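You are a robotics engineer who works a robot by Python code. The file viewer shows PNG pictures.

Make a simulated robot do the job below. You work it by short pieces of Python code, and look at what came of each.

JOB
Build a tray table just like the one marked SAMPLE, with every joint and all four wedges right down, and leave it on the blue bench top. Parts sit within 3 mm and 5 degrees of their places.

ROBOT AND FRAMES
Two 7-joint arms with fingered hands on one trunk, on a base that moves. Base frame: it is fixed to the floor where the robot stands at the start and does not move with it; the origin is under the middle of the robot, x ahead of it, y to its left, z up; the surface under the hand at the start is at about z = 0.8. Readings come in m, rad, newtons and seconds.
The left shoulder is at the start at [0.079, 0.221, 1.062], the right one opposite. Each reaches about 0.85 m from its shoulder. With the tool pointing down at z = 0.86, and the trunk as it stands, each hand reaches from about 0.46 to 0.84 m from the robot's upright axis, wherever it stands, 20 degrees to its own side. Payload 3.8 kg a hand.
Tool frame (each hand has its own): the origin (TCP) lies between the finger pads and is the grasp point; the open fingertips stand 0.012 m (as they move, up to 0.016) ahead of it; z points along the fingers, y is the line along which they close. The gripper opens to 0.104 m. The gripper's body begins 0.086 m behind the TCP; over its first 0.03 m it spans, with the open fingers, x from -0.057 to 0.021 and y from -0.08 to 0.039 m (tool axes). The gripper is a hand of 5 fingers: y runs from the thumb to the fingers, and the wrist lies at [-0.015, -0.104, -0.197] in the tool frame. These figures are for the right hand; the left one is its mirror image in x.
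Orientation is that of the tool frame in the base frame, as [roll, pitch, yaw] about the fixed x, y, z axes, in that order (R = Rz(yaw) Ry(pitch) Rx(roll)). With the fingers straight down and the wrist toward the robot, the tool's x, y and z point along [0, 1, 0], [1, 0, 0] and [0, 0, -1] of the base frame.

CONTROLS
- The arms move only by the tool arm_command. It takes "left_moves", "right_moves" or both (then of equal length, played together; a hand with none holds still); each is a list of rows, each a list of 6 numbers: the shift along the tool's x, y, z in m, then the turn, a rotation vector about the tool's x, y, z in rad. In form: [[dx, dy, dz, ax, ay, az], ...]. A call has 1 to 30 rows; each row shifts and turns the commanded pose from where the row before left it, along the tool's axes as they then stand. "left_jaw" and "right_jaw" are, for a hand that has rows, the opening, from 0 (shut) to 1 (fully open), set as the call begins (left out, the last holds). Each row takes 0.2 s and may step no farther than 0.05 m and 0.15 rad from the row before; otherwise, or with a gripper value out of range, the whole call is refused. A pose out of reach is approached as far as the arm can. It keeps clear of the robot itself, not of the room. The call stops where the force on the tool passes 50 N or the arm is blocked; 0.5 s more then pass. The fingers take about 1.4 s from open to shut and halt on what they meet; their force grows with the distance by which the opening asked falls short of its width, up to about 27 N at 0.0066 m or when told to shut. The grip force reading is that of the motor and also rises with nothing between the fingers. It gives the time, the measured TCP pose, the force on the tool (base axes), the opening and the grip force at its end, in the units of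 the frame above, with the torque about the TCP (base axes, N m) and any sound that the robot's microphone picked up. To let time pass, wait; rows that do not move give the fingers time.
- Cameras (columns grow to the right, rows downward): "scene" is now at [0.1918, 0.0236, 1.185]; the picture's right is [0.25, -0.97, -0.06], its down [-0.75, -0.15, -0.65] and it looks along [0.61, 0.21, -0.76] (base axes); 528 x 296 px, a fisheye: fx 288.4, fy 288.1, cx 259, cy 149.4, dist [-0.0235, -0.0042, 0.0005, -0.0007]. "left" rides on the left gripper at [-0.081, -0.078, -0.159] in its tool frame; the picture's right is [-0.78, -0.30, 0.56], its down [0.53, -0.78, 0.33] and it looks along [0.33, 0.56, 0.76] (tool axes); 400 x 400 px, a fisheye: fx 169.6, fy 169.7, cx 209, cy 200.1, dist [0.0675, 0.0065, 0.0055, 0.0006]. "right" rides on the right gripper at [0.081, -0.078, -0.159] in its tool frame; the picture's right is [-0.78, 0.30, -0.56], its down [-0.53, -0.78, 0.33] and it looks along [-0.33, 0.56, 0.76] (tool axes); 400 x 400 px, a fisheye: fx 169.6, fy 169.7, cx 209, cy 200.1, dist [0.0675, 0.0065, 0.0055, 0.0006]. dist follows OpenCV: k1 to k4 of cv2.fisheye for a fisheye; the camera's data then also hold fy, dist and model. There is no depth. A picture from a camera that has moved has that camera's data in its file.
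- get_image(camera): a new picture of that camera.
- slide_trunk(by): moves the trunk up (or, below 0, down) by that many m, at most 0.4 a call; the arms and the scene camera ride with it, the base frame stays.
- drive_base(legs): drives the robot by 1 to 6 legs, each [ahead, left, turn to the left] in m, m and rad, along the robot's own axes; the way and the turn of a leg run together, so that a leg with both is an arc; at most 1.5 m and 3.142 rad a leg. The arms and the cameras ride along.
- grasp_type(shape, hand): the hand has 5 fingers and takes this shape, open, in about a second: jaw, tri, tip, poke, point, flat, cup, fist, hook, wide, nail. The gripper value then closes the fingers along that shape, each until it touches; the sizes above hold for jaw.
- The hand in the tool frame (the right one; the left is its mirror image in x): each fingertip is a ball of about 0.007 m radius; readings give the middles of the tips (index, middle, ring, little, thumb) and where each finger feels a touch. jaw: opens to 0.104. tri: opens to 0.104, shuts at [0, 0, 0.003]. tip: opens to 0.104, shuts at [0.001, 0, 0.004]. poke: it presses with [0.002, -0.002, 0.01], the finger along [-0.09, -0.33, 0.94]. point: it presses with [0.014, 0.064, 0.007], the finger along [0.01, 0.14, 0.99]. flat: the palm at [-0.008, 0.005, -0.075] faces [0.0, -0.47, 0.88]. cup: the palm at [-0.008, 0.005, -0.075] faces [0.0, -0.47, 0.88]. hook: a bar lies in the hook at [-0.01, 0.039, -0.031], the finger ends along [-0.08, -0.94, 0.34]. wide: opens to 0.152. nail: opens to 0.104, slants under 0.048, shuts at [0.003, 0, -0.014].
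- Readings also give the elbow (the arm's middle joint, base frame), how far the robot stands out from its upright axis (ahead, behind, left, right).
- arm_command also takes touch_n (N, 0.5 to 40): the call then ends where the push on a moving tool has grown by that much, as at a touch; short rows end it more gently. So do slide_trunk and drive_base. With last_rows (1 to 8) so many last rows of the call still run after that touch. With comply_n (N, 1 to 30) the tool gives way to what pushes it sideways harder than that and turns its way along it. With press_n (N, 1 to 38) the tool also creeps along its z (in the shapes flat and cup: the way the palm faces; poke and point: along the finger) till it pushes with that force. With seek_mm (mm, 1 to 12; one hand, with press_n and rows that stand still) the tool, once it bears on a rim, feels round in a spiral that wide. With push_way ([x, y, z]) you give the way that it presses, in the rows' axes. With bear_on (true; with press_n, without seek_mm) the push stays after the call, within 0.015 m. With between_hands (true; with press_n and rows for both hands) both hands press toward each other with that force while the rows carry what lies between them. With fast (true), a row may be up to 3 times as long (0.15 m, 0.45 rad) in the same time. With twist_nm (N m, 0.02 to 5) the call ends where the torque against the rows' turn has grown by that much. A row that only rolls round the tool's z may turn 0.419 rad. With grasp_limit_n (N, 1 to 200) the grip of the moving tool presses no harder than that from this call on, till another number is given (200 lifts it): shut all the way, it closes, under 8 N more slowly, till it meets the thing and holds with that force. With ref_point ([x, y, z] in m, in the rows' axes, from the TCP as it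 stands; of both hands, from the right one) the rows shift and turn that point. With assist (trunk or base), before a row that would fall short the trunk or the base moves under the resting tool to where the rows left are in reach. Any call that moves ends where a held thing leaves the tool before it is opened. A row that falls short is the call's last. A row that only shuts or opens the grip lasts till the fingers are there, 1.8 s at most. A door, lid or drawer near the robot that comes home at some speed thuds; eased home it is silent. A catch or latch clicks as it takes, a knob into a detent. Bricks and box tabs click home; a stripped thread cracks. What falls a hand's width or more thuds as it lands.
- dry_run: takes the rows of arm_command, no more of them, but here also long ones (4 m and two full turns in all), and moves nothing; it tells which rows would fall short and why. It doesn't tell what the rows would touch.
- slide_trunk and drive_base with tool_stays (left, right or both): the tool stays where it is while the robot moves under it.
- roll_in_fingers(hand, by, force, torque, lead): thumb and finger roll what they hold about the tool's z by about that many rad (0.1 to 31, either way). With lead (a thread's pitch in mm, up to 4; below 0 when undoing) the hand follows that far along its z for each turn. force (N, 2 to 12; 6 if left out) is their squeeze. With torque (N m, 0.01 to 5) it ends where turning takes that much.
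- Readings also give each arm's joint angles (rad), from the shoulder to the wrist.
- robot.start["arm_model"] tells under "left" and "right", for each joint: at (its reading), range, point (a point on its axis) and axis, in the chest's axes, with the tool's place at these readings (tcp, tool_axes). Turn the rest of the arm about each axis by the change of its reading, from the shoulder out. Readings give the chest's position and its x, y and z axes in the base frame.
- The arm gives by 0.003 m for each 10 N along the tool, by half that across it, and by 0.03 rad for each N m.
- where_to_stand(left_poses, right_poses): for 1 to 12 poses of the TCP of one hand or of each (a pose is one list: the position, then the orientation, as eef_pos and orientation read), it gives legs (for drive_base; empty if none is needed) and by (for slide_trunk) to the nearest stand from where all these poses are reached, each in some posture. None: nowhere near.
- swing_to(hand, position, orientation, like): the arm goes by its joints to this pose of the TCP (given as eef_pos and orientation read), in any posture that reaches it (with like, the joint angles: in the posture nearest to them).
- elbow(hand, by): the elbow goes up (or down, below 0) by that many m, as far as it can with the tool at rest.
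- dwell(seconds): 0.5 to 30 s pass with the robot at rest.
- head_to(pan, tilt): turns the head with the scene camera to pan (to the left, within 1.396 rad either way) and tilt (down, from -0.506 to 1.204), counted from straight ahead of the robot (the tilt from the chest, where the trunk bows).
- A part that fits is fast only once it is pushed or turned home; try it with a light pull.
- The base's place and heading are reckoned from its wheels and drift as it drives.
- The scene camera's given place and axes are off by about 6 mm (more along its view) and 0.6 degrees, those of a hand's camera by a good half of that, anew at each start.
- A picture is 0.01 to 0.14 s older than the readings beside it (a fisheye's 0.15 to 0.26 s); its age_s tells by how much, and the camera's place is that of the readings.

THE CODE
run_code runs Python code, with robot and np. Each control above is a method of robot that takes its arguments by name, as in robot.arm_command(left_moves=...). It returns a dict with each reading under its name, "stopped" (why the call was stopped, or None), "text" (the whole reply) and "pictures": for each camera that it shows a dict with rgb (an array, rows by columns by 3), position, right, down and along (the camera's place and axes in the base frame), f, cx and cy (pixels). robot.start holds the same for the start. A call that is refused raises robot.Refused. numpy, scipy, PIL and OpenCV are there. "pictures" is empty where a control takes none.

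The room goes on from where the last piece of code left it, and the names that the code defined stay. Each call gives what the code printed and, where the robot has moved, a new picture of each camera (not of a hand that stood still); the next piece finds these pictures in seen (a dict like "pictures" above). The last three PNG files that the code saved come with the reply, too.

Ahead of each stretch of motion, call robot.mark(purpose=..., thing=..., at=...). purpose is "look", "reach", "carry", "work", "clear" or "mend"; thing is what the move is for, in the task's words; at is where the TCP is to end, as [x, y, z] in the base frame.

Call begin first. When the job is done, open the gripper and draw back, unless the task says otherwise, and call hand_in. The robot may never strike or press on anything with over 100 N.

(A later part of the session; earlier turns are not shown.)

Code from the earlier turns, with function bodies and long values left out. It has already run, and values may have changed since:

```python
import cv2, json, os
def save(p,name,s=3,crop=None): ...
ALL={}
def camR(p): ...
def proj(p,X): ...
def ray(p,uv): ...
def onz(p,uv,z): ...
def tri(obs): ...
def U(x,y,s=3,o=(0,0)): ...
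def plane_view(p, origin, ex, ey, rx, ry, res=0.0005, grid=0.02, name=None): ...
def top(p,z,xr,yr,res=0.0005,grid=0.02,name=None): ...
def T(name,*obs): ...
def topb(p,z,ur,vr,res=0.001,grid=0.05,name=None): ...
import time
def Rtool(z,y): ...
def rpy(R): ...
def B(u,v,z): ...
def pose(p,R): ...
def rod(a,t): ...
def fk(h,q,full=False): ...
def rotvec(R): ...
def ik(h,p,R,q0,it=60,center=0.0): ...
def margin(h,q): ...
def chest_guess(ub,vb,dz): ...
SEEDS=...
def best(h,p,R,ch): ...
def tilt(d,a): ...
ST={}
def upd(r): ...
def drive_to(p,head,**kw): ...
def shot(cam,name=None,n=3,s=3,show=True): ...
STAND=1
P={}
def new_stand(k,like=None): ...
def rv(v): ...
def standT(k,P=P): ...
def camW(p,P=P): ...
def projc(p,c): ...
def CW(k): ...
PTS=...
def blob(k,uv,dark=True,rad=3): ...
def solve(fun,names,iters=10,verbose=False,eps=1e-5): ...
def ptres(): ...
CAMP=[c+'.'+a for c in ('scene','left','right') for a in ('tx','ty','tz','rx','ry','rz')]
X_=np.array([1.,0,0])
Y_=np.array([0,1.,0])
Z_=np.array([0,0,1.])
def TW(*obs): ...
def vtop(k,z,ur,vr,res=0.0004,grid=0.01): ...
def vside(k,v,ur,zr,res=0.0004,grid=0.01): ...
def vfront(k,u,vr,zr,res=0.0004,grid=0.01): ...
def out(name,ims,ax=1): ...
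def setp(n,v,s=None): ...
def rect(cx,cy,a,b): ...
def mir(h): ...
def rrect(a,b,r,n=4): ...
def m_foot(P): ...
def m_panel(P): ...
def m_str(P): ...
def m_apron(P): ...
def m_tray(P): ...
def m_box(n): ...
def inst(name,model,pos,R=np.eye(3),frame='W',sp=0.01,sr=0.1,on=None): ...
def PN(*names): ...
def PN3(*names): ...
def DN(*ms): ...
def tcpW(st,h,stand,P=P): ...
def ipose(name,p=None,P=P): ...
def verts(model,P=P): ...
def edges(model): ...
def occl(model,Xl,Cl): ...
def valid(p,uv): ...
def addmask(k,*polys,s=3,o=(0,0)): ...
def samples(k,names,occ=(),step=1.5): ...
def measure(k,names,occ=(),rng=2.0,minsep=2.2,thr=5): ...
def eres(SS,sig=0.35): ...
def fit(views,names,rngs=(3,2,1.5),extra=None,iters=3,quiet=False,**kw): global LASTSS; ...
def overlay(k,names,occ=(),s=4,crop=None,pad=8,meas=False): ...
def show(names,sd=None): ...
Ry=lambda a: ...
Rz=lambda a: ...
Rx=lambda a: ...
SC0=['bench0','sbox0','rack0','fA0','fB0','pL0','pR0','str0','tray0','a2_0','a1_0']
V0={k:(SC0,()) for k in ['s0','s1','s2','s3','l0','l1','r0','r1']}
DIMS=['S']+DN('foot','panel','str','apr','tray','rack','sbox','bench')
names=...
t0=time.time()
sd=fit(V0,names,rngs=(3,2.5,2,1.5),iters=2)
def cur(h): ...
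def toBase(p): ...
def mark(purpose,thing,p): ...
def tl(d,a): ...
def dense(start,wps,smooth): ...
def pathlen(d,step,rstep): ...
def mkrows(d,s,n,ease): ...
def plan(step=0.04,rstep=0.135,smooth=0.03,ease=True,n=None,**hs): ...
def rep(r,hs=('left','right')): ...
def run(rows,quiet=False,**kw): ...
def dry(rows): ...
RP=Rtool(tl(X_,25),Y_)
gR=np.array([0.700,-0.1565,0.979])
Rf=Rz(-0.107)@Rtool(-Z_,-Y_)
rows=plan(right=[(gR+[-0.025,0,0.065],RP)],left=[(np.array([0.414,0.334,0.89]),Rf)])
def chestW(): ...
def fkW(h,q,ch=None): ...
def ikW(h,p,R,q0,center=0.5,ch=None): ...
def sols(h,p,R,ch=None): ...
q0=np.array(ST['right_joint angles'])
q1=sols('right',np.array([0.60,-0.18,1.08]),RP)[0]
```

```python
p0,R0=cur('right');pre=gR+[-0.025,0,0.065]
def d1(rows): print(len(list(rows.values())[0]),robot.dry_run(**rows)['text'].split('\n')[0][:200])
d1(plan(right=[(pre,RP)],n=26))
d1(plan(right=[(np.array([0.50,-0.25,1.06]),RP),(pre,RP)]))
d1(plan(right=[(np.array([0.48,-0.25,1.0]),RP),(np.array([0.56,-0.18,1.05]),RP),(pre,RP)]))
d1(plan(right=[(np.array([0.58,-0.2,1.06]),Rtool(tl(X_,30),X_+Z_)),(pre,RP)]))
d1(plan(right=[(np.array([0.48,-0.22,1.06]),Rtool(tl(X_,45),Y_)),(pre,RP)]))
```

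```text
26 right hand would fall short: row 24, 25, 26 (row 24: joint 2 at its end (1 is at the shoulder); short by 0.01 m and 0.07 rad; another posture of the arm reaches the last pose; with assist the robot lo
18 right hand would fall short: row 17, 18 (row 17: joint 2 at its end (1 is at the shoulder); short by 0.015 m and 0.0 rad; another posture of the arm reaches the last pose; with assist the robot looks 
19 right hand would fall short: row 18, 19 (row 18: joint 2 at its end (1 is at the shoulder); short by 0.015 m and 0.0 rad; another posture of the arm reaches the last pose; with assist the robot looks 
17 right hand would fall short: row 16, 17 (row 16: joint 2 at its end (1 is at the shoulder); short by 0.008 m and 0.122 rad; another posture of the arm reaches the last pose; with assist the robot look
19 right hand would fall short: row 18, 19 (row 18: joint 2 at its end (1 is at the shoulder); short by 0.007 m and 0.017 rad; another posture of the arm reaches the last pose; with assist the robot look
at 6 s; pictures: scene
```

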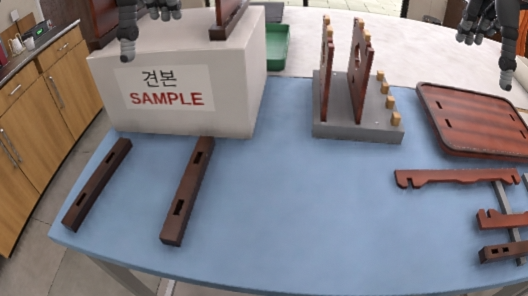

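```python
mark("reach","side panel",pre)
r=upd(robot.elbow(hand='right',by=-0.19));rep(r,['right']);print(ST['right_elbow'])
rows=plan(right=[(pre,RP)],left=[(np.array([0.414,0.334,0.89]),Rf)])
t=robot.dry_run(**rows)['text'];print(t.split('\n')[0])
if 'short' not in t:
    run(rows,right_jaw=0.4,left_jaw=0.62)
    shot('scene','s4');shot('left','l2');shot('right','r2')
```

```text
t 8.3 stopped: None
  right [ 459.6 -268.4 1080.9] z [-0.002 -0.    -1.   ] y [ 1.     0.002 -0.002] F [-0.4  0.1  0.5] T [ 0.01  0.02 -0.03] open 0.1036 grip 0.1 q [-1.1   2.07  2.01  2.02  1.42 -1.71  0.89]
  > right hand out of reach, approached as far as the arm can: row 1
[0.3875, -0.3944, 1.1061]
right hand would fall short: row 13, 14 (row 13: joint 2 at its end (1 is at the shoulder); short by 0.017 m and 0.105 rad; another posture of the arm reaches the last pose; with assist the robot looks for a place from which the rows are in reach)
at 8 s; pictures: scene
```

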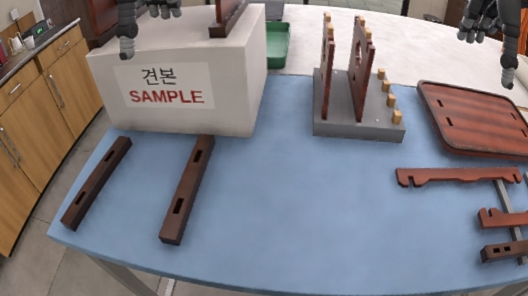

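```python
q0=np.array(ST['right_joint angles'])
for tgt in (np.array([0.60,-0.18,1.08]),pre):
    q1=sols('right',tgt,RP)[0];print(np.round(q1,2))
    for t in np.linspace(0,1,9):
        p,R,Pj=fkW('right',q0+(q1-q0)*t);print(np.round(p,3),np.round(R[:,2],2),np.round(Pj[3],2))
```

```text
[ 1.9   0.65 -1.06  1.3   1.76 -1.42 -1.02]
[ 0.458 -0.266  1.082] [-0.  0. -1.] [ 0.2  -0.52  1.11]
[ 0.458 -0.372  1.1  ] [-0.01 -0.12 -0.99] [ 0.14 -0.54  1.13]
[ 0.439 -0.469  1.097] [-0.04 -0.09 -0.99] [ 0.09 -0.56  1.11]
[ 0.425 -0.529  1.063] [-0.04  0.01 -1.  ] [ 0.06 -0.57  1.07]
[ 0.441 -0.534  1.015] [-0.01  0.14 -0.99] [ 0.08 -0.56  1.02]
[ 0.489 -0.482  0.983] [ 0.03  0.22 -0.98] [ 0.12 -0.54  0.98]
[ 0.545 -0.386  0.989] [ 0.1   0.22 -0.97] [ 0.19 -0.51  0.98]
[ 0.584 -0.275  1.028] [ 0.22  0.15 -0.96] [ 0.25 -0.47  1.02]
[ 0.6  -0.18  1.08] [ 0.42  0.   -0.91] [ 0.29 -0.43  1.09]
[ 1.92  0.4  -1.13  0.86  1.74 -1.36 -1.24]
[ 0.458 -0.266  1.082] [-0.  0. -1.] [ 0.2  -0.52  1.11]
[ 0.463 -0.398  1.101] [-0.02 -0.08 -1.  ] [ 0.13 -0.54  1.12]
[ 0.439 -0.518  1.088] [-0.04 -0.01 -1.  ] [ 0.08 -0.56  1.1 ]
[ 0.424 -0.587  1.028] [-0.03  0.15 -0.99] [ 0.06 -0.56  1.04]
[ 0.452 -0.581  0.951] [-0.01  0.31 -0.95] [ 0.08 -0.55  0.98]
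[ 0.521 -0.502  0.903] [-0.    0.39 -0.92] [ 0.14 -0.52  0.95]
[ 0.597 -0.377  0.911] [ 0.03  0.36 -0.93] [ 0.22 -0.48  0.96]
[ 0.648 -0.249  0.963] [ 0.16  0.22 -0.96] [ 0.29 -0.42  1.01]
[ 0.675 -0.157  1.044] [ 0.42 -0.   -0.91] [ 0.32 -0.36  1.1 ]
at 8 s; pictures: none, as the robot has not moved
```

```python
def swing(h,p,R,like):
    Rs,_=standT(STAND)
    r=upd(robot.swing_to(hand=h,position=[float(a) for a in toBase(p)],orientation=rpy(Rs.T@R),like=[float(a) for a in like]));rep(r,[h]);return r
mid=np.array([0.575,-0.195,1.09]);q1=ikW('right',mid,RP,[1.9,0.65,-1.06,1.3,1.76,-1.42,-1.02])[0]
mark("reach","side panel",pre)
swing('right',mid,RP,q1)
shot('right','r2a',show=False)
rows=plan(right=[(pre,RP)],left=[(np.array([0.414,0.334,0.89]),Rf)])
t=robot.dry_run(**rows)['text'];print(t.split('\n')[0])
if 'short' not in t:
    run(rows,right_jaw=0.4,left_jaw=0.62)
    shot('scene','s4');shot('left','l2');shot('right','r2')
```

```text
t 14.3 stopped: None
  right [ 574.5 -194.  1090.5] z [ 0.421  0.001 -0.907] y [-0.002  1.     0.001] F [ 0.3  0.2 -0.6] T [0.   0.01 0.01] open 0.1036 grip 0.1 q [ 2.02  0.77 -1.24  1.4   1.92 -1.35 -1.  ]
every row is in reach
t 18.1 stopped: None
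  right [ 675.5 -156.3 1043.6] z [ 0.423 -0.    -0.906] y [0.002 1.    0.001] F [1.  0.  0.4] T [-0.02 -0.01 -0.03] open 0.0404 grip 0.0 q [ 1.96  0.41 -1.25  0.85  1.85 -1.31 -1.26]
  left [414.3 333.8 889.9] z [-0.    -0.002 -1.   ] y [-0.107 -0.994  0.002] F [ 0.1  0.2 -0.1] T [-0.   -0.01  0.01] open 0.0641 grip 0.0 q [ 1.08  1.35 -0.64  1.57  2.07 -1.72 -1.43]
  > left joints allow a turn about the tool's z of: [1.745, -4.363]
  > right joints allow a turn about the tool's z of: [3.316, -0.349]
at 18 s; pictures: scene, right, left, s4.png, l2.png, r2.png
```

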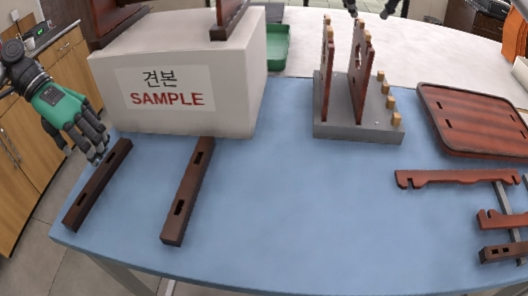

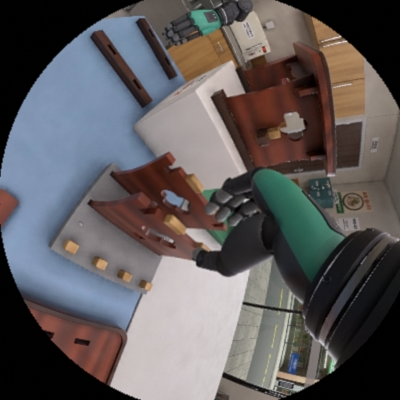

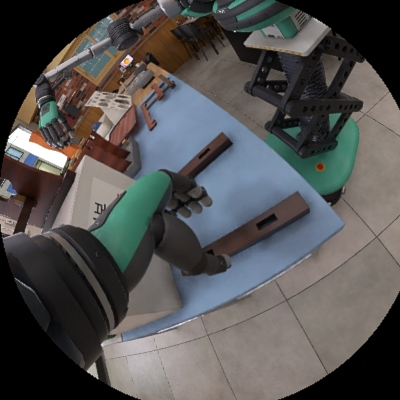

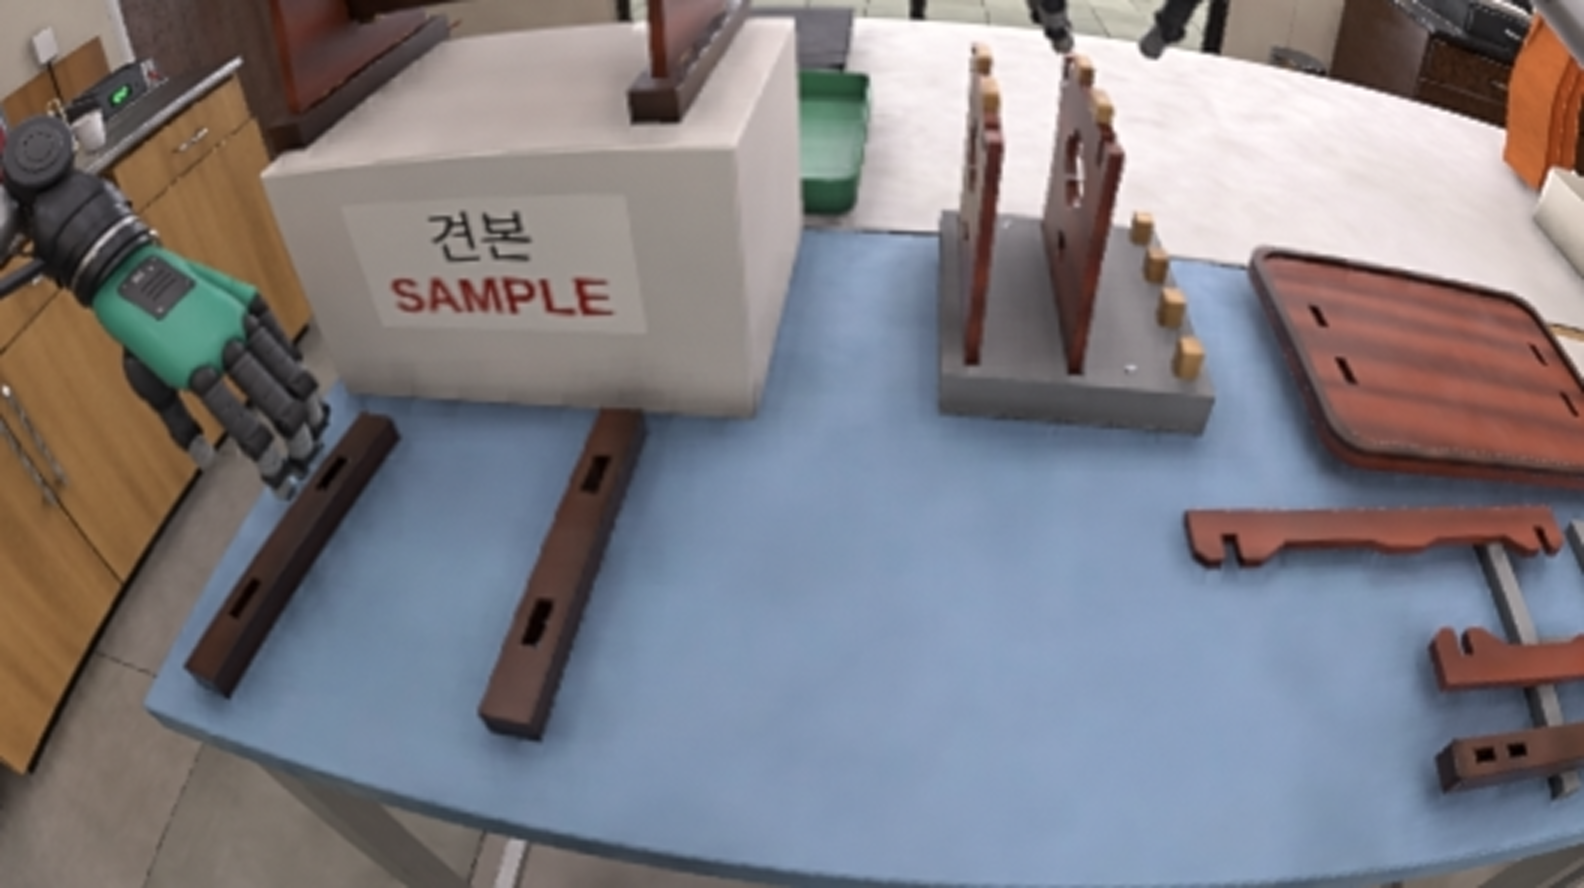

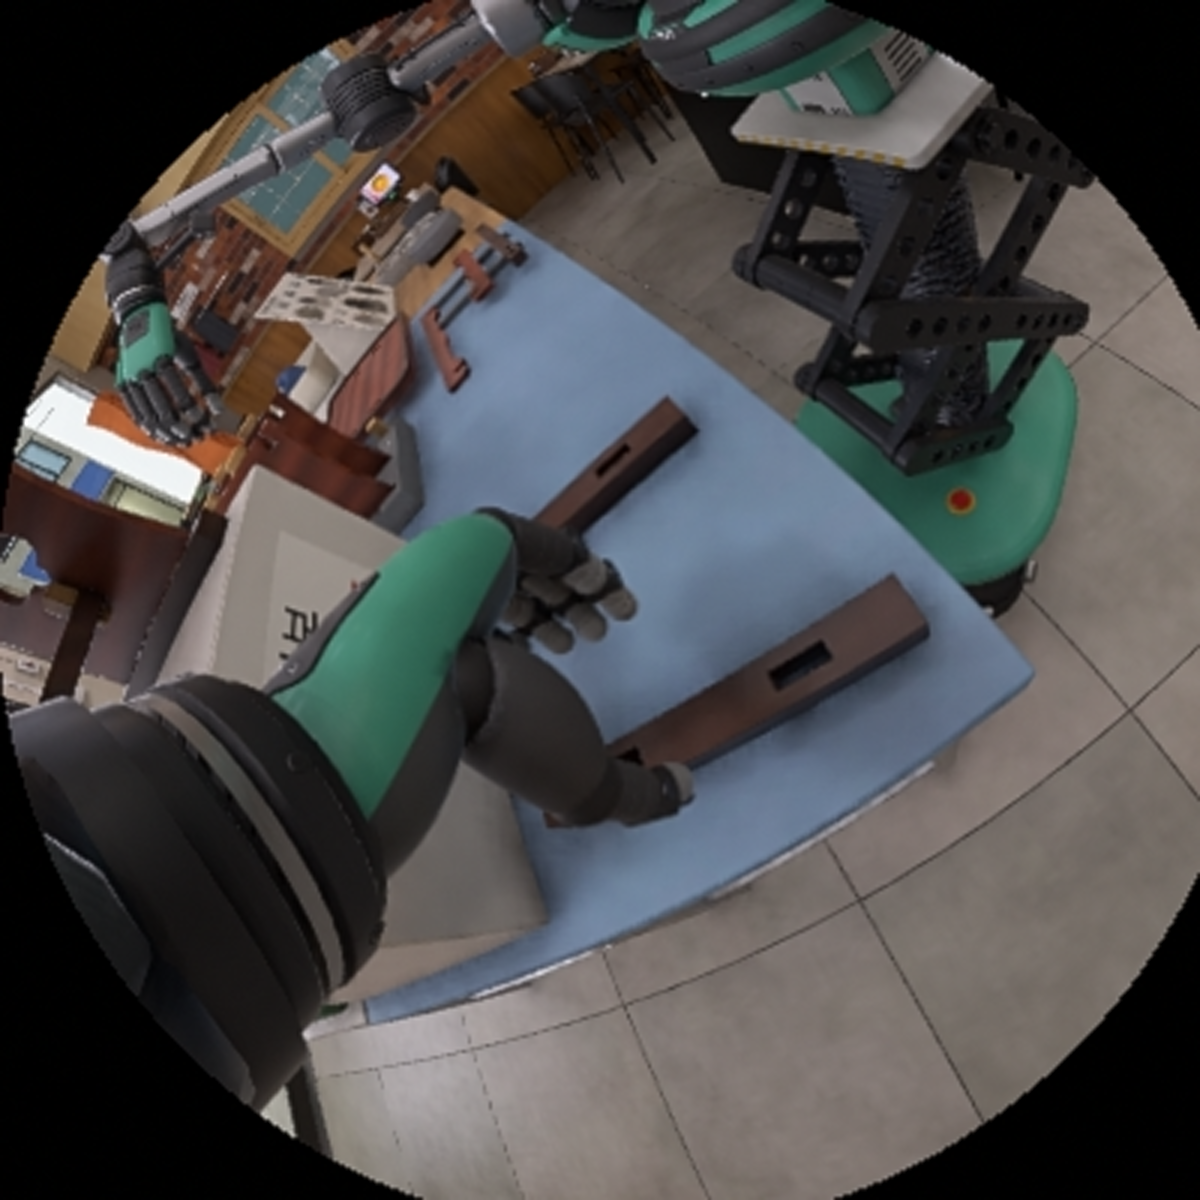

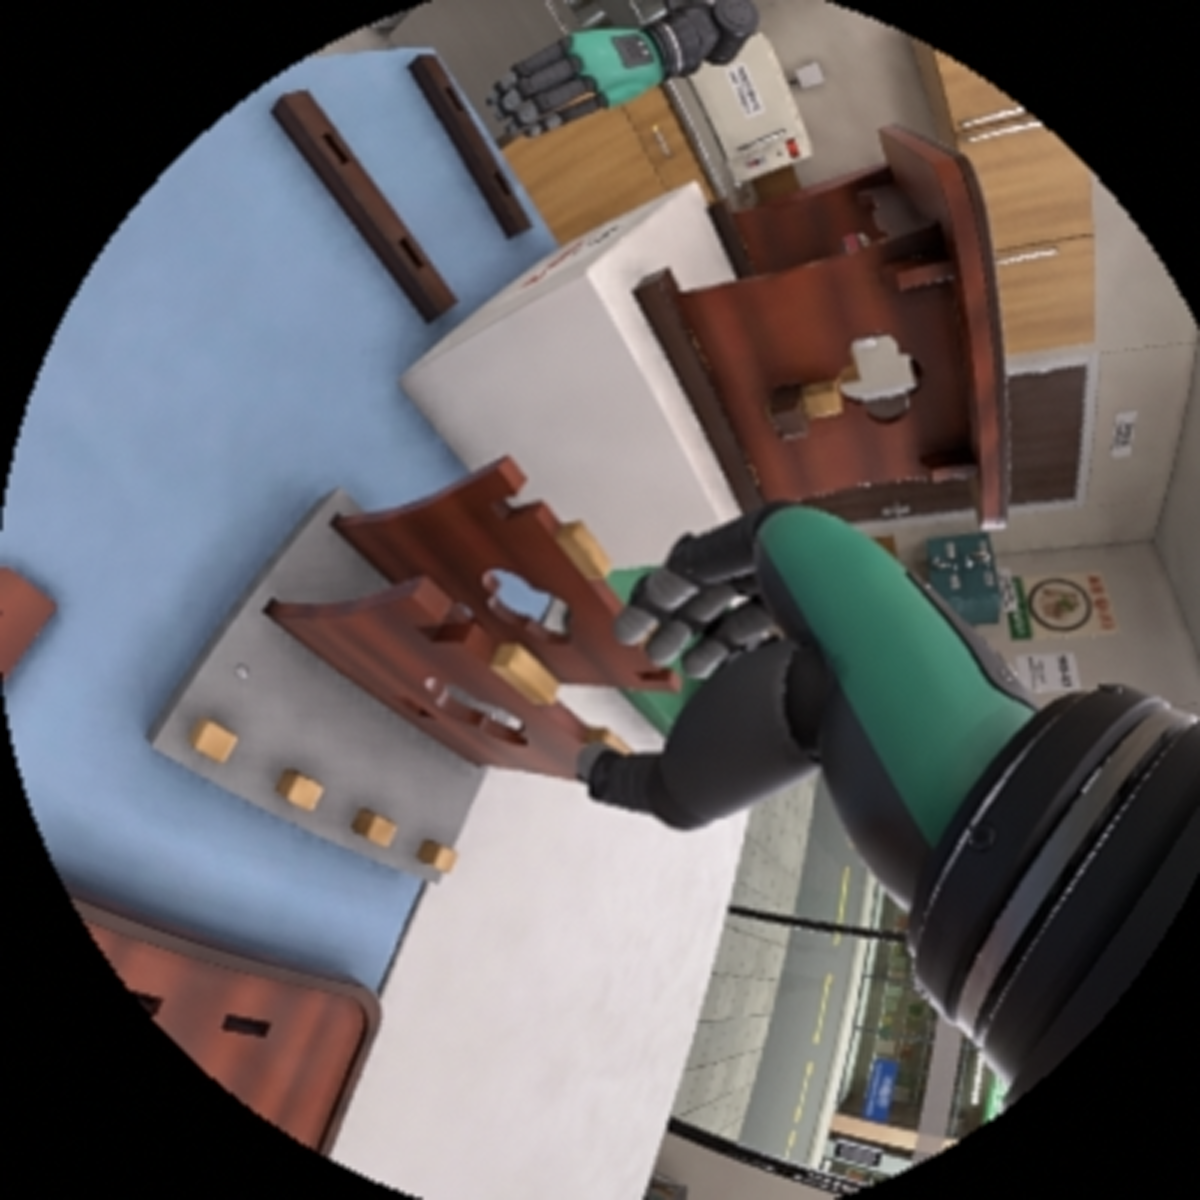

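```python
BODY={'right':[(755,545),(770,505),(800,495),(870,520),(1030,690),(1200,680),(1200,1200),(1000,1110),(905,960),(905,910),(815,790),(780,650)],
      'left':[(525,545),(490,500),(400,545),(265,675),(160,675),(0,700),(0,1200),(470,1200),(370,1000),(395,880),(470,770),(490,650)]}
def handspheres(st,h):
    sg=1 if h=='right' else -1;tips=np.array(st[h+'_fingertips']);S=[]
    def cap(a,b,ra,rb):
        for t in np.linspace(0,1,8):S.append(np.r_[a+(b-a)*t,ra+(rb-ra)*t])
    for i,x in enumerate((0.010,-0.010,-0.029,-0.047)):
        k=np.array([sg*x,0.022,-0.078]);t=tips[i];d=np.linalg.norm(t-k);n=np.cross(t-k,[1,0,0]);n/=np.linalg.norm(n);n*=np.sign(n[1])
        m=(k+t)/2+n*np.sqrt(max(0.047**2-d*d/4,0));cap(k,m,0.012,0.011);cap(m,t,0.011,0.009)
    t=tips[4];k=np.array([sg*0.005,-0.030,-0.095]);m=np.array([0,-0.03+0.4*t[1],-0.048]);cap(k,m,0.02,0.016);cap(m,t,0.014,0.009)
    cap(np.array([sg*-0.017,0.005,-0.09]),np.array([sg*-0.015,-0.104,-0.197]),0.042,0.05)
    return np.array(S)
def automask(k):
    p=ALL[k];m=np.zeros(p['rgb'].shape[:2],np.uint8);Rc,tc=camW(p)
    for h in('left','right'):
        S=handspheres(p['st'],h)
        if h==p['cam']:S=S[:-8]
        R,t=tcpW(p['st'],h,p['stand']);X=S[:,:3]@R.T+t;c=(X-tc)@Rc;d=np.linalg.norm(c,axis=1);uv=projc(p,c)
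        for q,r,dd,cc in zip(uv,S[:,3],d,c):
            if cc[2]/dd>0.2: cv2.circle(m,(int(round(q[0])),int(round(q[1]))),int(np.ceil(1.1*p['f']*r/dd+1)),1,-1)
    if p['cam']!='scene': cv2.fillPoly(m,[np.round(np.array(BODY[p['cam']])/3).astype(np.int32)],1)
    p['mask']=m;p['nohm']=True
def own(k,st=0.0005,sr=0.0015):
    ALL[k]['own']='o_'+k
    for a in 'xyz': setp('o_%s.%s'%(k,a),0,st);setp('o_%s.r%s'%(k,a),0,sr)
    return PN('o_'+k)
def prep(*ks):
    o=[]
    for k in ks: automask(k);o+=own(k)
    return o
def vm(k,s=2):
    p=ALL[k];im=p['rgb'].copy();im[p['mask']>0]=(im[p['mask']>0]*0.6+[100,0,100]).astype(np.uint8);return cv2.resize(im,None,fx=s,fy=s)
OWN=prep('s4','l2','r2','r2a')
for k in V0: OWN+=own(k)
SC1=[n for n in SC0 if n!='tray0']
V0={k:(SC1,['tray0']) for k in ['s0','s1','s2','s3','l0','l1','r0','r1','s4','l2','r2','r2a']}
DIMS=['S']+DN('foot','panel','str','apr','rack','sbox','bench')
for n in ('str0','a2_0'): setp(n+'.ry',0,0.003);setp(n+'.rx',0,0.003)
names=CAMP+['st0.u','st0.v','st0.a','zb']+DIMS+PN3('bench0','sbox0','rack0','fA0','fB0')+PN('pL0','pR0','str0','a2_0','a1_0')
t0=time.time()
fit(V0,names,rngs=(3.5,2.5),iters=2)
sd=fit(V0,names+OWN,rngs=(2,1.5),iters=2)
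print(time.time()-t0)
show(CAMP+['st0.u','st0.v','st0.a','zb'],sd);show(DIMS)
for n in SC1: show(PN(n))
for k in V0: show(PN('o_'+k))
out('a.png',[vm('l2'),vm('r2')]);out('b.png',[overlay('r2',SC1,s=5,crop=(40,10,260,300))])
```

```text
n 12234 mad px 0.179
n 12192 mad px 0.127
46.255414962768555
scene.tx 2.6(0.5)  scene.ty -1.2(0.7)  scene.tz -0.9(0.7)  scene.rx 6.5(0.8)  scene.ry -0.4(1.0)  scene.rz 5.3(0.9)  left.tx 0.9(0.6)  left.ty 2.6(0.6)  left.tz -4.5(0.8)  left.rx 5.5(1.1)  left.ry 0.2(1.0)  left.rz 1.1(1.1)  right.tx -3.9(0.7)  right.ty 2.7(0.4)  right.tz 1.8(0.7)  right.rx -7.0(1.1)  right.ry 5.6(0.9)  right.rz 3.1(1.0)  st0.u -1.1(0.4)  st0.v 0.6(0.5)  st0.a 3.1(0.9)  zb 799.9(1.0)
S 267.5  foot.L 229.6  foot.W 29.5  foot.H 20.9  foot.c 54.8  foot.ml 30.5  foot.mw 10.0  panel.H 177.0  panel.T 9.2  panel.tc 34.5  panel.tl 30.0  panel.bl 30.0  panel.bh 15.0  panel.th 11.2  panel.nc 72.5  panel.nw 9.4  panel.nd 17.8  panel.w0 98.5  panel.w1 92.4  panel.w2 88.0  panel.w3 89.7  panel.w4 93.8  panel.hz 121.4  panel.hw 22.7  panel.hh 16.6  str.W 23.3  str.H 19.6  str.L 340.1  str.ho 13.9  str.hw 8.0  str.hl 16.0  apr.H 39.9  apr.L 318.6  apr.T 8.7  apr.nw 10.6  apr.nz 19.8  apr.h1 25.9  apr.h2 31.8  rack.A 218.4  rack.B 189.7  rack.H 36.4  sbox.A 252.1  sbox.B 328.3  sbox.H 196.5  bench.A 553.8  bench.B 1084.5  bench.H 21.0
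bench0.x 551.6  bench0.y -176.4  bench0.z -20.0  bench0.rx 0.0  bench0.ry 0.0  bench0.rz -3.3
sbox0.x 698.1  sbox0.y 216.7  sbox0.z 0.0  sbox0.rx 0.0  sbox0.ry 0.0  sbox0.rz -0.2
rack0.x 698.3  rack0.y -162.8  rack0.z 0.0  rack0.rx 0.0  rack0.ry 0.0  rack0.rz -1.2
fA0.x 437.6  fA0.y 137.9  fA0.z 0.0  fA0.rx 0.0  fA0.ry 0.0  fA0.rz -9.4
fB0.x 416.3  fB0.y 333.5  fB0.z 0.0  fB0.rx 0.0  fB0.ry 0.0  fB0.rz -5.2
pL0.x 697.5  pL0.y -87.5  pL0.z 996.1  pL0.rx -3.6  pL0.ry -9.4  pL0.rz -3.2
pR0.x 697.7  pR0.y -157.1  pR0.z 995.3  pR0.rx -4.5  pR0.ry -5.2  pR0.rz -4.8
str0.x 322.3  str0.y -528.6  str0.z 828.7  str0.rx -5.0  str0.ry 6.8  str0.rz -1.0
a2_0.x 372.4  a2_0.y -535.0  a2_0.z 822.6  a2_0.rx -3.1  a2_0.ry 3.7  a2_0.rz -4.7
a1_0.x 512.6  a1_0.y -384.3  a1_0.z 816.8  a1_0.rx -15.6  a1_0.ry 7.4  a1_0.rz -19.1
o_s0.x 0.1  o_s0.y -0.4  o_s0.z -0.2  o_s0.rx 0.0  o_s0.ry -0.6  o_s0.rz -0.5
o_s1.x 0.5  o_s1.y -0.9  o_s1.z -0.4  o_s1.rx -1.1  o_s1.ry 1.2  o_s1.rz 1.0
o_s2.x -0.1  o_s2.y 0.8  o_s2.z 0.8  o_s2.rx -2.7  o_s2.ry -0.9  o_s2.rz 0.1
o_s3.x 0.2  o_s3.y 0.6  o_s3.z -0.0  o_s3.rx 0.3  o_s3.ry 1.2  o_s3.rz -1.0
o_l0.x -0.0  o_l0.y 0.4  o_l0.z -0.0  o_l0.rx -0.1  o_l0.ry 3.6  o_l0.rz -0.3
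o_l1.x -0.8  o_l1.y -0.3  o_l1.z 0.8  o_l1.rx 0.2  o_l1.ry -0.7  o_l1.rz 0.5
o_r0.x -0.5  o_r0.y 0.1  o_r0.z 0.9  o_r0.rx -2.7  o_r0.ry 1.0  o_r0.rz 0.4
o_r1.x 0.6  o_r1.y 0.2  o_r1.z -0.6  o_r1.rx -3.3  o_r1.ry 2.0  o_r1.rz 0.5
o_s4.x -0.0  o_s4.y 0.5  o_s4.z -0.1  o_s4.rx 0.8  o_s4.ry 0.6  o_s4.rz 0.6
o_l2.x -0.2  o_l2.y -0.8  o_l2.z -0.8  o_l2.rx -3.1  o_l2.ry -1.0  o_l2.rz -0.5
o_r2.x 0.4  o_r2.y 0.4  o_r2.z -1.5  o_r2.rx 0.5  o_r2.ry 3.1  o_r2.rz 1.5
o_r2a.x -0.1  o_r2a.y -0.6  o_r2a.z 1.2  o_r2a.rx 1.8  o_r2a.ry 2.7  o_r2a.rz -2.1
at 18 s; pictures: a.png, b.png
```

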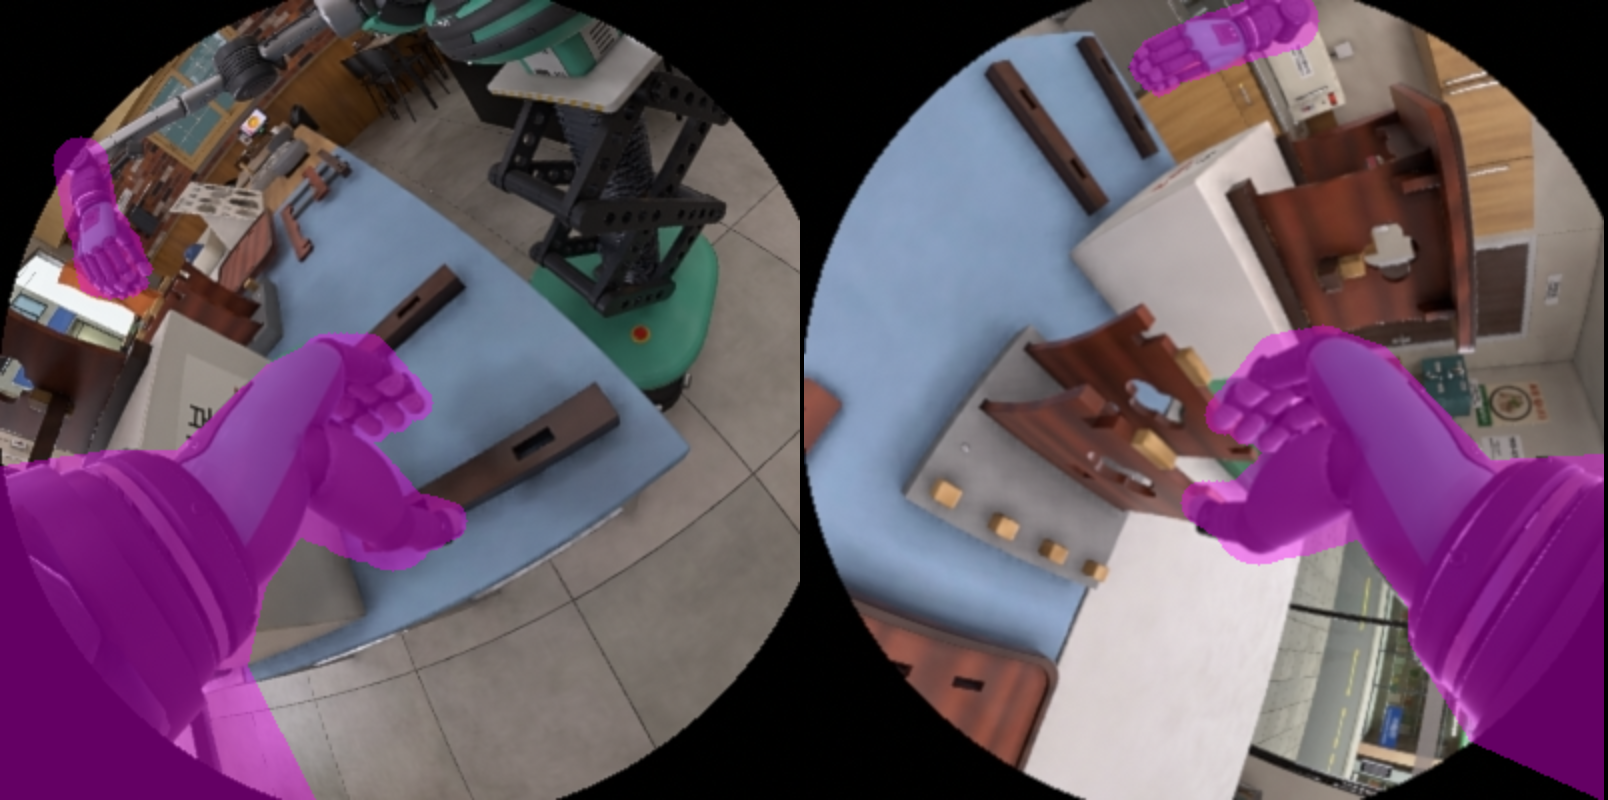

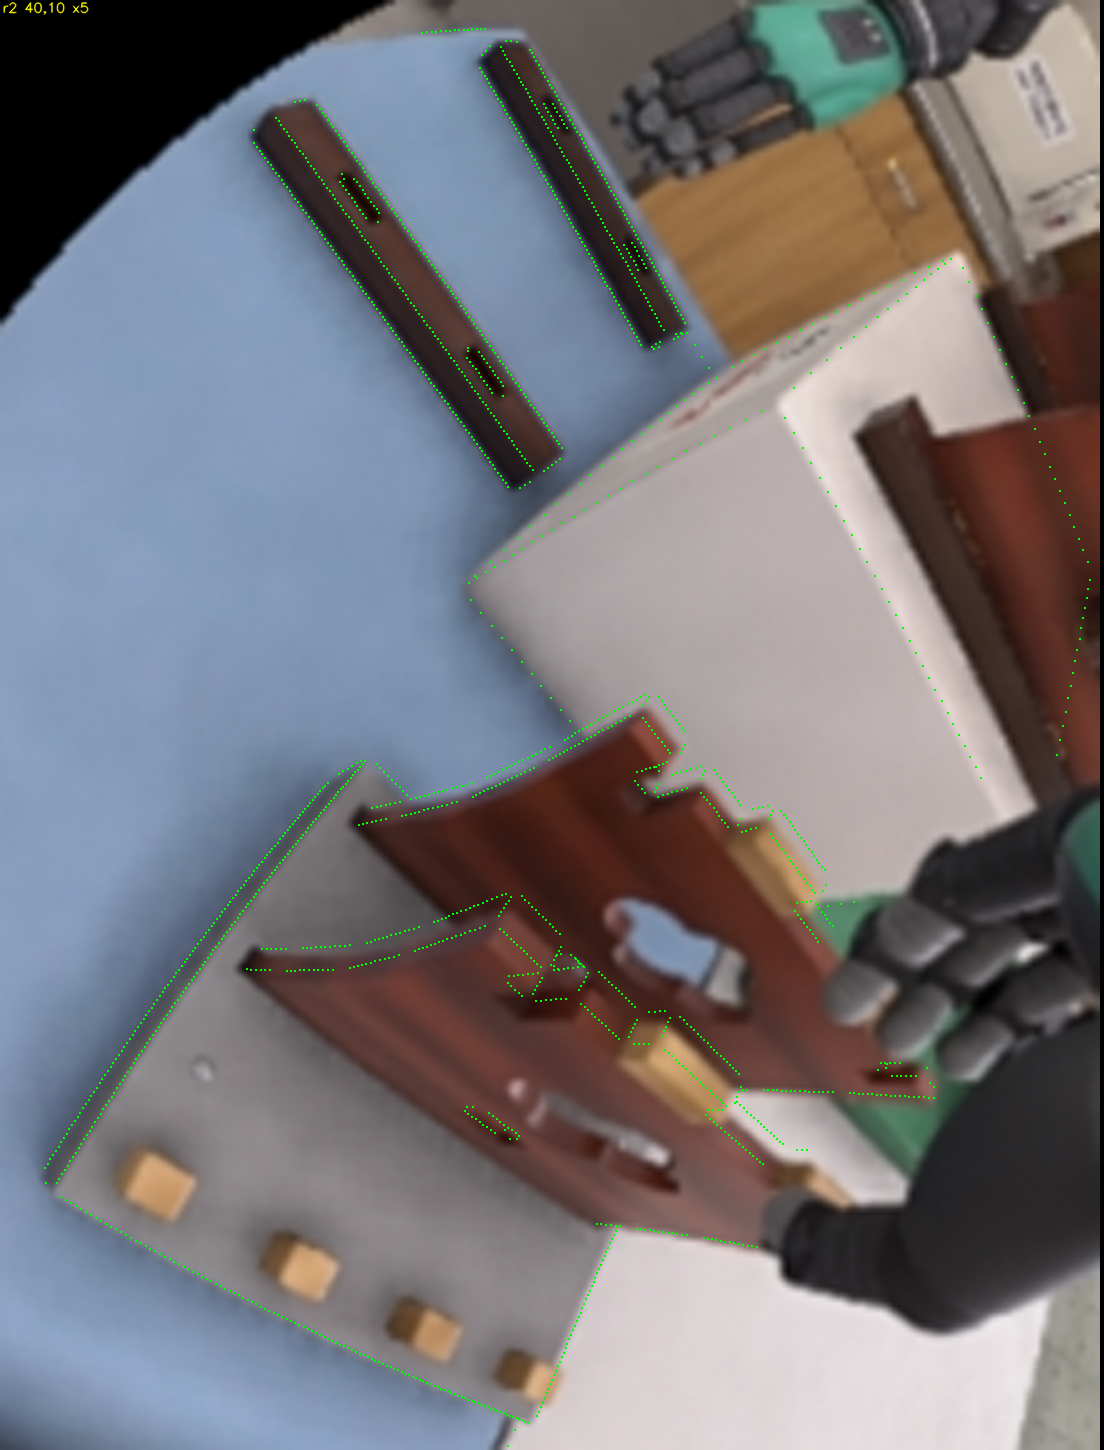

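```python
def zoom(k,c,r=20,s=10,grid=5,gamma=1.0):
    p=ALL[k];r=(r,r) if np.isscalar(r) else r;x0,y0=int(round(c[0]))-r[0],int(round(c[1]))-r[1]
    im=np.pad(p['rgb'],((200,200),(200,200),(0,0)))[y0+200:y0+200+2*r[1],x0+200:x0+200+2*r[0]]
    if gamma!=1: im=(255*(im/255.)**gamma).astype(np.uint8)
    im=cv2.resize(np.ascontiguousarray(im),None,fx=s,fy=s,interpolation=cv2.INTER_CUBIC)
    for x in range(x0,x0+2*r[0]):
        if x%grid==0:
            X=int((x-x0+0.5)*s);cv2.line(im,(X,0),(X,6),(255,255,0),1);cv2.putText(im,str(x),(X-12,17),0,0.35,(255,255,0),1,cv2.LINE_AA)
            for y in range(y0,y0+2*r[1]):
                if y%grid==0: cv2.circle(im,(X,int((y-y0+0.5)*s)),1,(0,255,255),-1)
    for y in range(y0,y0+2*r[1]):
        if y%grid==0: Y=int((y-y0+0.5)*s);cv2.putText(im,str(y),(0,Y+4),0,0.35,(255,255,0),1,cv2.LINE_AA)
    cv2.putText(im,k,(30,im.shape[0]-6),0,0.5,(0,255,0),1,cv2.LINE_AA)
    return im
def px(k,X): R,t=camW(ALL[k]);return projc(ALL[k],(np.asarray(X)-t)@R)
out('a.png',[out(None,[zoom('r2',(158,212),32,8),zoom('r2a',px('r2a',(0.635,-0.157,1.0)),25,10),zoom('s3',px('s3',(0.635,-0.157,1.0)),21,12)]),out(None,[zoom(k,px(k,(0.635,-0.157,1.0)),21,12) for k in('r1','l1','r0')])],0)
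```

```text
at 18 s; pictures: a.png
```

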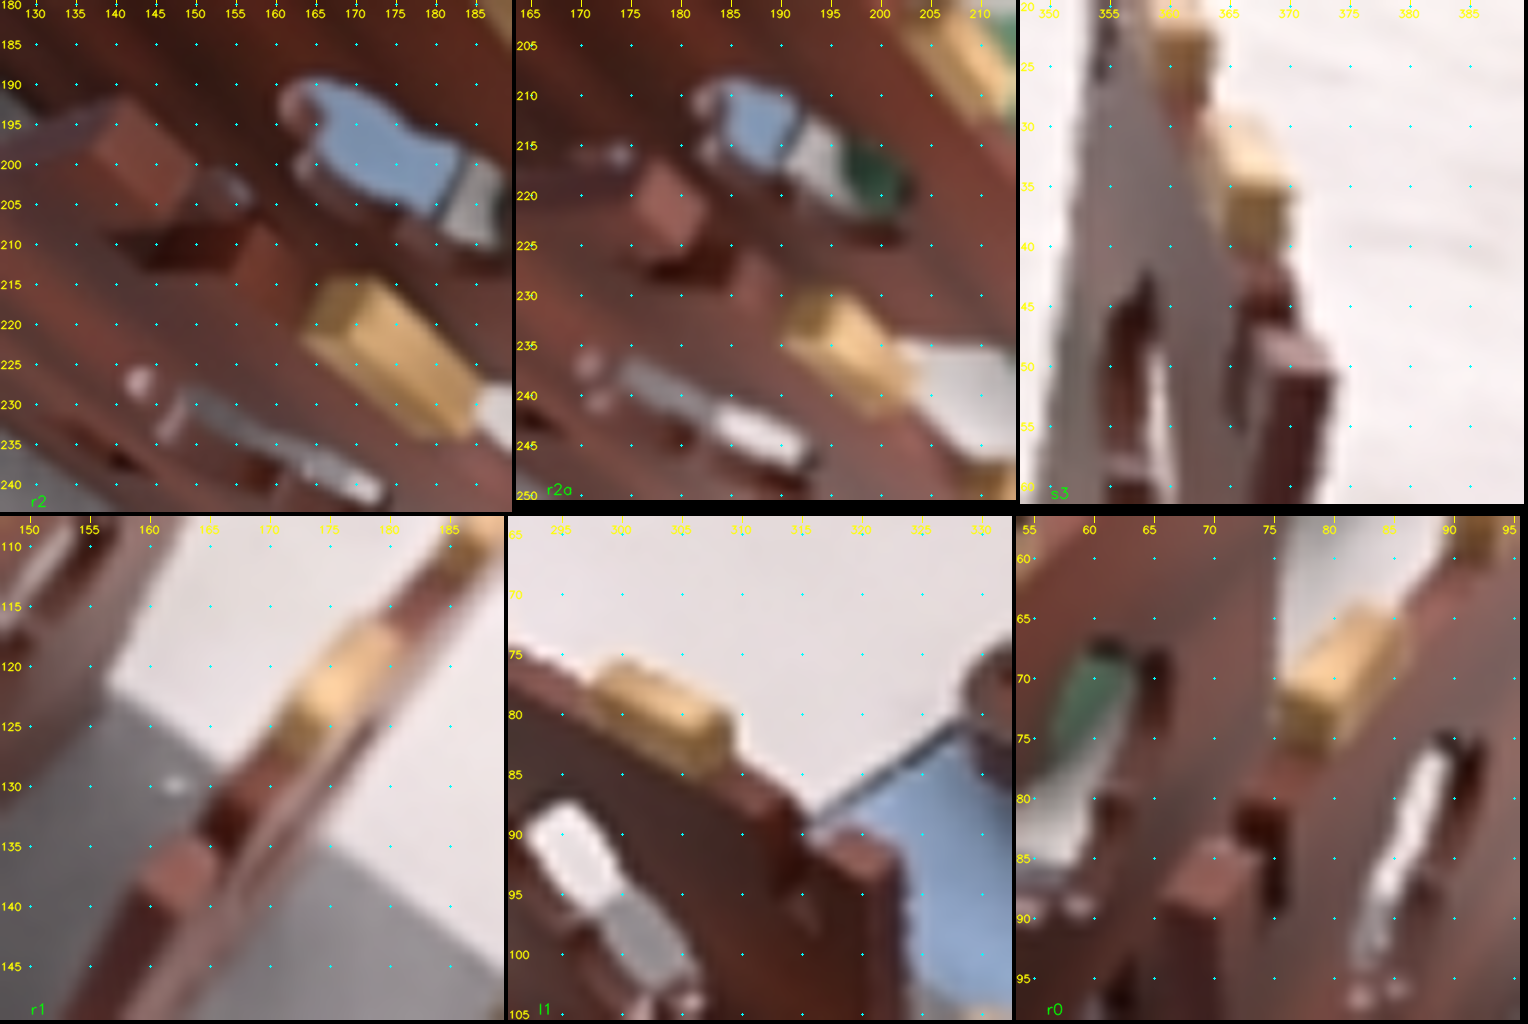

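```python
ear=lambda:np.array([-(P['panel.w4']+P['panel.nc']+P['panel.nw']/2)/2,0,0]);ten=lambda:np.array([-P['panel.tc']-P['panel.tl']/2+0.0005,0,P['panel.th']])
MP=[('pR0',ear,{'r2':(143.3,199.8),'r2a':(178.8,221.5),'s3':(370,48.6),'r1':(162.5,137.2),'l1':(319.5,91.5),'r0':(69.8,86.6)}),
    ('pR0',ten,{'r2':(170.5,217.2),'r2a':(196,231.5),'s3':(367.4,35.2),'r1':(174,124),'l1':(308,80.8),'r0':(78.3,71.7)})]
def mpres(MP,sig=0.1):
    o=[]
    for n,f,obs in MP:
        for k,uv in obs.items():
            R,t=ipose(n,ALL[k]);o.append((px(k,R@(f() if callable(f) else np.array(f))+t)-uv)/sig)
    return np.concatenate(o)
print(np.round(mpres(MP,1).reshape(-1,2),1).tolist())
PTS['dot'].append(('r2',241,672));PTS['tFL'].append(('r2',246,1025))
PTS['fAn']+=[('r2',337,146),('l2',613,459)];PTS['fAf'].append(('r2',412,250));PTS['fBn']+=[('r2',452,95),('l2',800,665)];PTS['fBf'].append(('r2',500,182))
PTN=[k for k in P if k.startswith('pt.')]
for k in OWN:P[k]=0.
r_,sd=solve(lambda:np.r_[ptres(),mpres(MP,0.5)],CAMP+['st0.u','st0.v','st0.a']+PTN+['pR0.x','pR0.y','pR0.z'],10)
show(CAMP+['st0.u','st0.v','st0.a']+PN('pR0'),sd);print(np.round(mpres(MP,1).reshape(-1,2),1).tolist(),np.sqrt(np.mean(ptres()**2))*0.3)
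for n in PTS:print(n,[round(1000*float(P['pt.%s.%s'%(n,a)]),1) for a in 'uvz'],end='; ')
```

```text
[[2.4, -4.0], [1.1, -3.2], [0.5, -0.1], [0.0, -0.2], [-0.2, -0.1], [-0.1, -0.1], [2.5, -2.1], [0.1, -2.1], [0.3, -0.7], [-0.7, -0.3], [-1.2, -0.2], [-0.4, -0.4]]
scene.tx 3.4(0.7)  scene.ty -0.9(0.9)  scene.tz -1.2(0.6)  scene.rx 8.1(1.5)  scene.ry -4.5(1.1)  scene.rz 6.6(0.5)  left.tx -2.7(1.0)  left.ty -2.5(1.0)  left.tz -5.1(0.9)  left.rx -7.2(1.9)  left.ry 4.2(2.5)  left.rz 0.0(1.0)  right.tx -0.4(0.9)  right.ty 2.4(0.7)  right.tz 3.8(0.7)  right.rx -5.1(1.6)  right.ry 0.5(1.7)  right.rz -0.2(1.2)  st0.u -0.6(0.3)  st0.v 0.1(0.5)  st0.a 2.9(0.7)  pR0.x 702.8(0.8)  pR0.y -157.7(0.4)  pR0.z 992.6(1.1)  pR0.rx -4.5  pR0.ry -5.2  pR0.rz -4.8
[[0.3, -0.5], [0.2, -0.7], [0.4, 0.4], [0.1, -0.1], [0.2, 0.1], [0.3, -0.2], [-0.1, 0.8], [-0.8, 0.3], [0.2, 0.0], [-0.7, -0.0], [-0.5, -0.2], [-0.1, -0.2]] 0.304280163445736
rackFRt [592.4, -256.3, 833.7]; dot [613.3, -197.7, 835.5]; dot2 [795.0, -122.3, 835.5]; tNL [647.2, -387.9, 828.9]; tFL [718.7, -388.8, 827.8]; tNR [648.9, -661.8, 827.7]; tFR [717.7, -660.0, 828.8]; sh1 [323.0, -382.8, 835.0]; sh2 [323.3, -411.5, 834.1]; sh3 [325.9, -651.9, 832.0]; sh4 [327.4, -681.8, 831.5]; fAn [382.8, 138.8, 822.8]; fAf [492.2, 137.8, 823.2]; fBn [361.3, 339.1, 823.7]; fBf [471.0, 327.1, 823.6];
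at 18 s; pictures: none, as the robot has not moved
```

```python
for n,v in {'panel.H':0.17,'panel.T':0.010,'panel.tc':0.035,'panel.tl':0.03,'panel.th':0.014,'panel.nc':0.073,'panel.nw':0.010,'panel.nd':0.02,'panel.hz':0.118,'panel.hw':0.026,'panel.hh':0.022}.items():P[n]=v
P['pR0.x']=P['pL0.x']=0.7025;P['pL0.y']=-0.0877;P['pL0.z']=P['pR0.z']
for n in('pL0','pR0'):
    for a in('rx','ry','rz'):P[n+'.'+a]=0
ex=lambda:np.r_[3*ptres(),mpres(MP,0.15)]
OBJ=['zb']+PN3('bench0','sbox0','rack0','fA0','fB0')+PN('str0','a2_0','a1_0')
fit(V0,OBJ,rngs=(3,),iters=3)
names=CAMP+['st0.u','st0.v','st0.a']+OBJ+DIMS+PN('pL0','pR0')+PTN
fit(V0,names,rngs=(2,2),iters=2,extra=ex)
sd=fit(V0,names+OWN,rngs=(1.5,1.5),iters=2,extra=ex)
show(CAMP+['st0.u','st0.v','st0.a','zb'],sd);show(DIMS)
for n in SC1: show(PN(n))
for k in V0: show(PN('o_'+k))
out('b.png',[overlay('r2',SC1,s=6,crop=(45,140,235,300))])
```

```text
n 12493 mad px 0.249
n 12380 mad px 0.157
n 12340 mad px 0.114
scene.tx 3.6(0.4)  scene.ty -1.8(0.7)  scene.tz -0.6(0.7)  scene.rx 6.6(0.7)  scene.ry -2.8(1.0)  scene.rz 3.7(0.9)  left.tx 0.1(0.6)  left.ty 1.7(0.6)  left.tz -4.2(0.8)  left.rx 3.3(1.1)  left.ry 0.6(1.0)  left.rz -1.8(1.1)  right.tx -0.5(0.7)  right.ty 0.9(0.4)  right.tz 3.7(0.7)  right.rx -7.3(1.1)  right.ry 1.0(0.8)  right.rz -1.1(1.0)  st0.u -0.5(0.4)  st0.v -0.0(0.5)  st0.a 4.0(0.9)  zb 800.0(1.0)
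S 268.2  foot.L 229.6  foot.W 29.4  foot.H 21.1  foot.c 54.8  foot.ml 30.5  foot.mw 9.9  panel.H 177.0  panel.T 9.5  panel.tc 35.2  panel.tl 29.7  panel.bl 30.0  panel.bh 15.0  panel.th 11.8  panel.nc 72.0  panel.nw 12.1  panel.nd 20.5  panel.w0 98.4  panel.w1 92.0  panel.w2 86.5  panel.w3 89.0  panel.w4 94.0  panel.hz 120.0  panel.hw 25.7  panel.hh 20.6  str.W 23.4  str.H 19.7  str.L 341.3  str.ho 13.9  str.hw 8.0  str.hl 16.1  apr.H 40.0  apr.L 318.7  apr.T 8.8  apr.nw 10.8  apr.nz 19.8  apr.h1 25.8  apr.h2 31.7  rack.A 219.0  rack.B 189.8  rack.H 36.3  sbox.A 251.8  sbox.B 328.4  sbox.H 196.7  bench.A 555.4  bench.B 1086.0  bench.H 20.2
bench0.x 554.1  bench0.y -176.5  bench0.z -20.0  bench0.rx 0.0  bench0.ry 0.0  bench0.rz 0.1
sbox0.x 698.3  sbox0.y 217.5  sbox0.z 0.0  sbox0.rx 0.0  sbox0.ry 0.0  sbox0.rz 3.1
rack0.x 700.4  rack0.y -162.2  rack0.z 0.0  rack0.rx 0.0  rack0.ry 0.0  rack0.rz 2.3
fA0.x 438.1  fA0.y 137.8  fA0.z 0.0  fA0.rx 0.0  fA0.ry 0.0  fA0.rz -5.7
fB0.x 416.3  fB0.y 333.2  fB0.z 0.0  fB0.rx 0.0  fB0.ry 0.0  fB0.rz -1.4
pL0.x 701.5  pL0.y -87.3  pL0.z 993.6  pL0.rx -0.8  pL0.ry 1.7  pL0.rz 0.7
pR0.x 701.8  pR0.y -157.2  pR0.z 993.5  pR0.rx -1.3  pR0.ry 2.5  pR0.rz 0.6
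str0.x 325.6  str0.y -531.2  str0.z 827.2  str0.rx -4.3  str0.ry 6.7  str0.rz 2.9
a2_0.x 375.9  a2_0.y -536.8  a2_0.z 821.5  a2_0.rx -3.8  a2_0.ry 2.1  a2_0.rz -0.5
a1_0.x 515.6  a1_0.y -385.5  a1_0.z 816.1  a1_0.rx -14.9  a1_0.ry 0.3  a1_0.rz -15.0
o_s0.x -0.3  o_s0.y -0.1  o_s0.z -0.2  o_s0.rx -0.4  o_s0.ry -0.8  o_s0.rz -0.8
o_s1.x 0.3  o_s1.y -0.5  o_s1.z -0.4  o_s1.rx -0.1  o_s1.ry 1.9  o_s1.rz 0.7
o_s2.x 0.3  o_s2.y 0.1  o_s2.z 0.8  o_s2.rx -2.1  o_s2.ry -1.2  o_s2.rz 0.4
o_s3.x 0.1  o_s3.y 0.2  o_s3.z -0.0  o_s3.rx -0.1  o_s3.ry 0.8  o_s3.rz -0.5
o_l0.x -0.2  o_l0.y 0.4  o_l0.z -0.1  o_l0.rx 0.8  o_l0.ry 2.5  o_l0.rz -0.7
o_l1.x -0.1  o_l1.y -0.3  o_l1.z 0.7  o_l1.rx 0.1  o_l1.ry -0.1  o_l1.rz 0.8
o_r0.x -0.1  o_r0.y 0.1  o_r0.z 0.7  o_r0.rx -1.2  o_r0.ry 0.6  o_r0.rz 0.0
o_r1.x -0.1  o_r1.y 0.0  o_r1.z -0.8  o_r1.rx -1.8  o_r1.ry 0.2  o_r1.rz 0.6
o_s4.x -0.0  o_s4.y 0.3  o_s4.z -0.1  o_s4.rx 0.2  o_s4.ry 0.3  o_s4.rz 0.9
o_l2.x 0.0  o_l2.y -0.4  o_l2.z -0.6  o_l2.rx -2.8  o_l2.ry 0.3  o_l2.rz -0.2
o_r2.x 0.1  o_r2.y 0.1  o_r2.z -0.2  o_r2.rx -1.9  o_r2.ry 1.9  o_r2.rz 0.4
o_r2a.x -0.1  o_r2a.y 0.1  o_r2a.z 0.3  o_r2a.rx 2.1  o_r2a.ry 0.9  o_r2a.rz -1.3
at 18 s; pictures: b.png
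```

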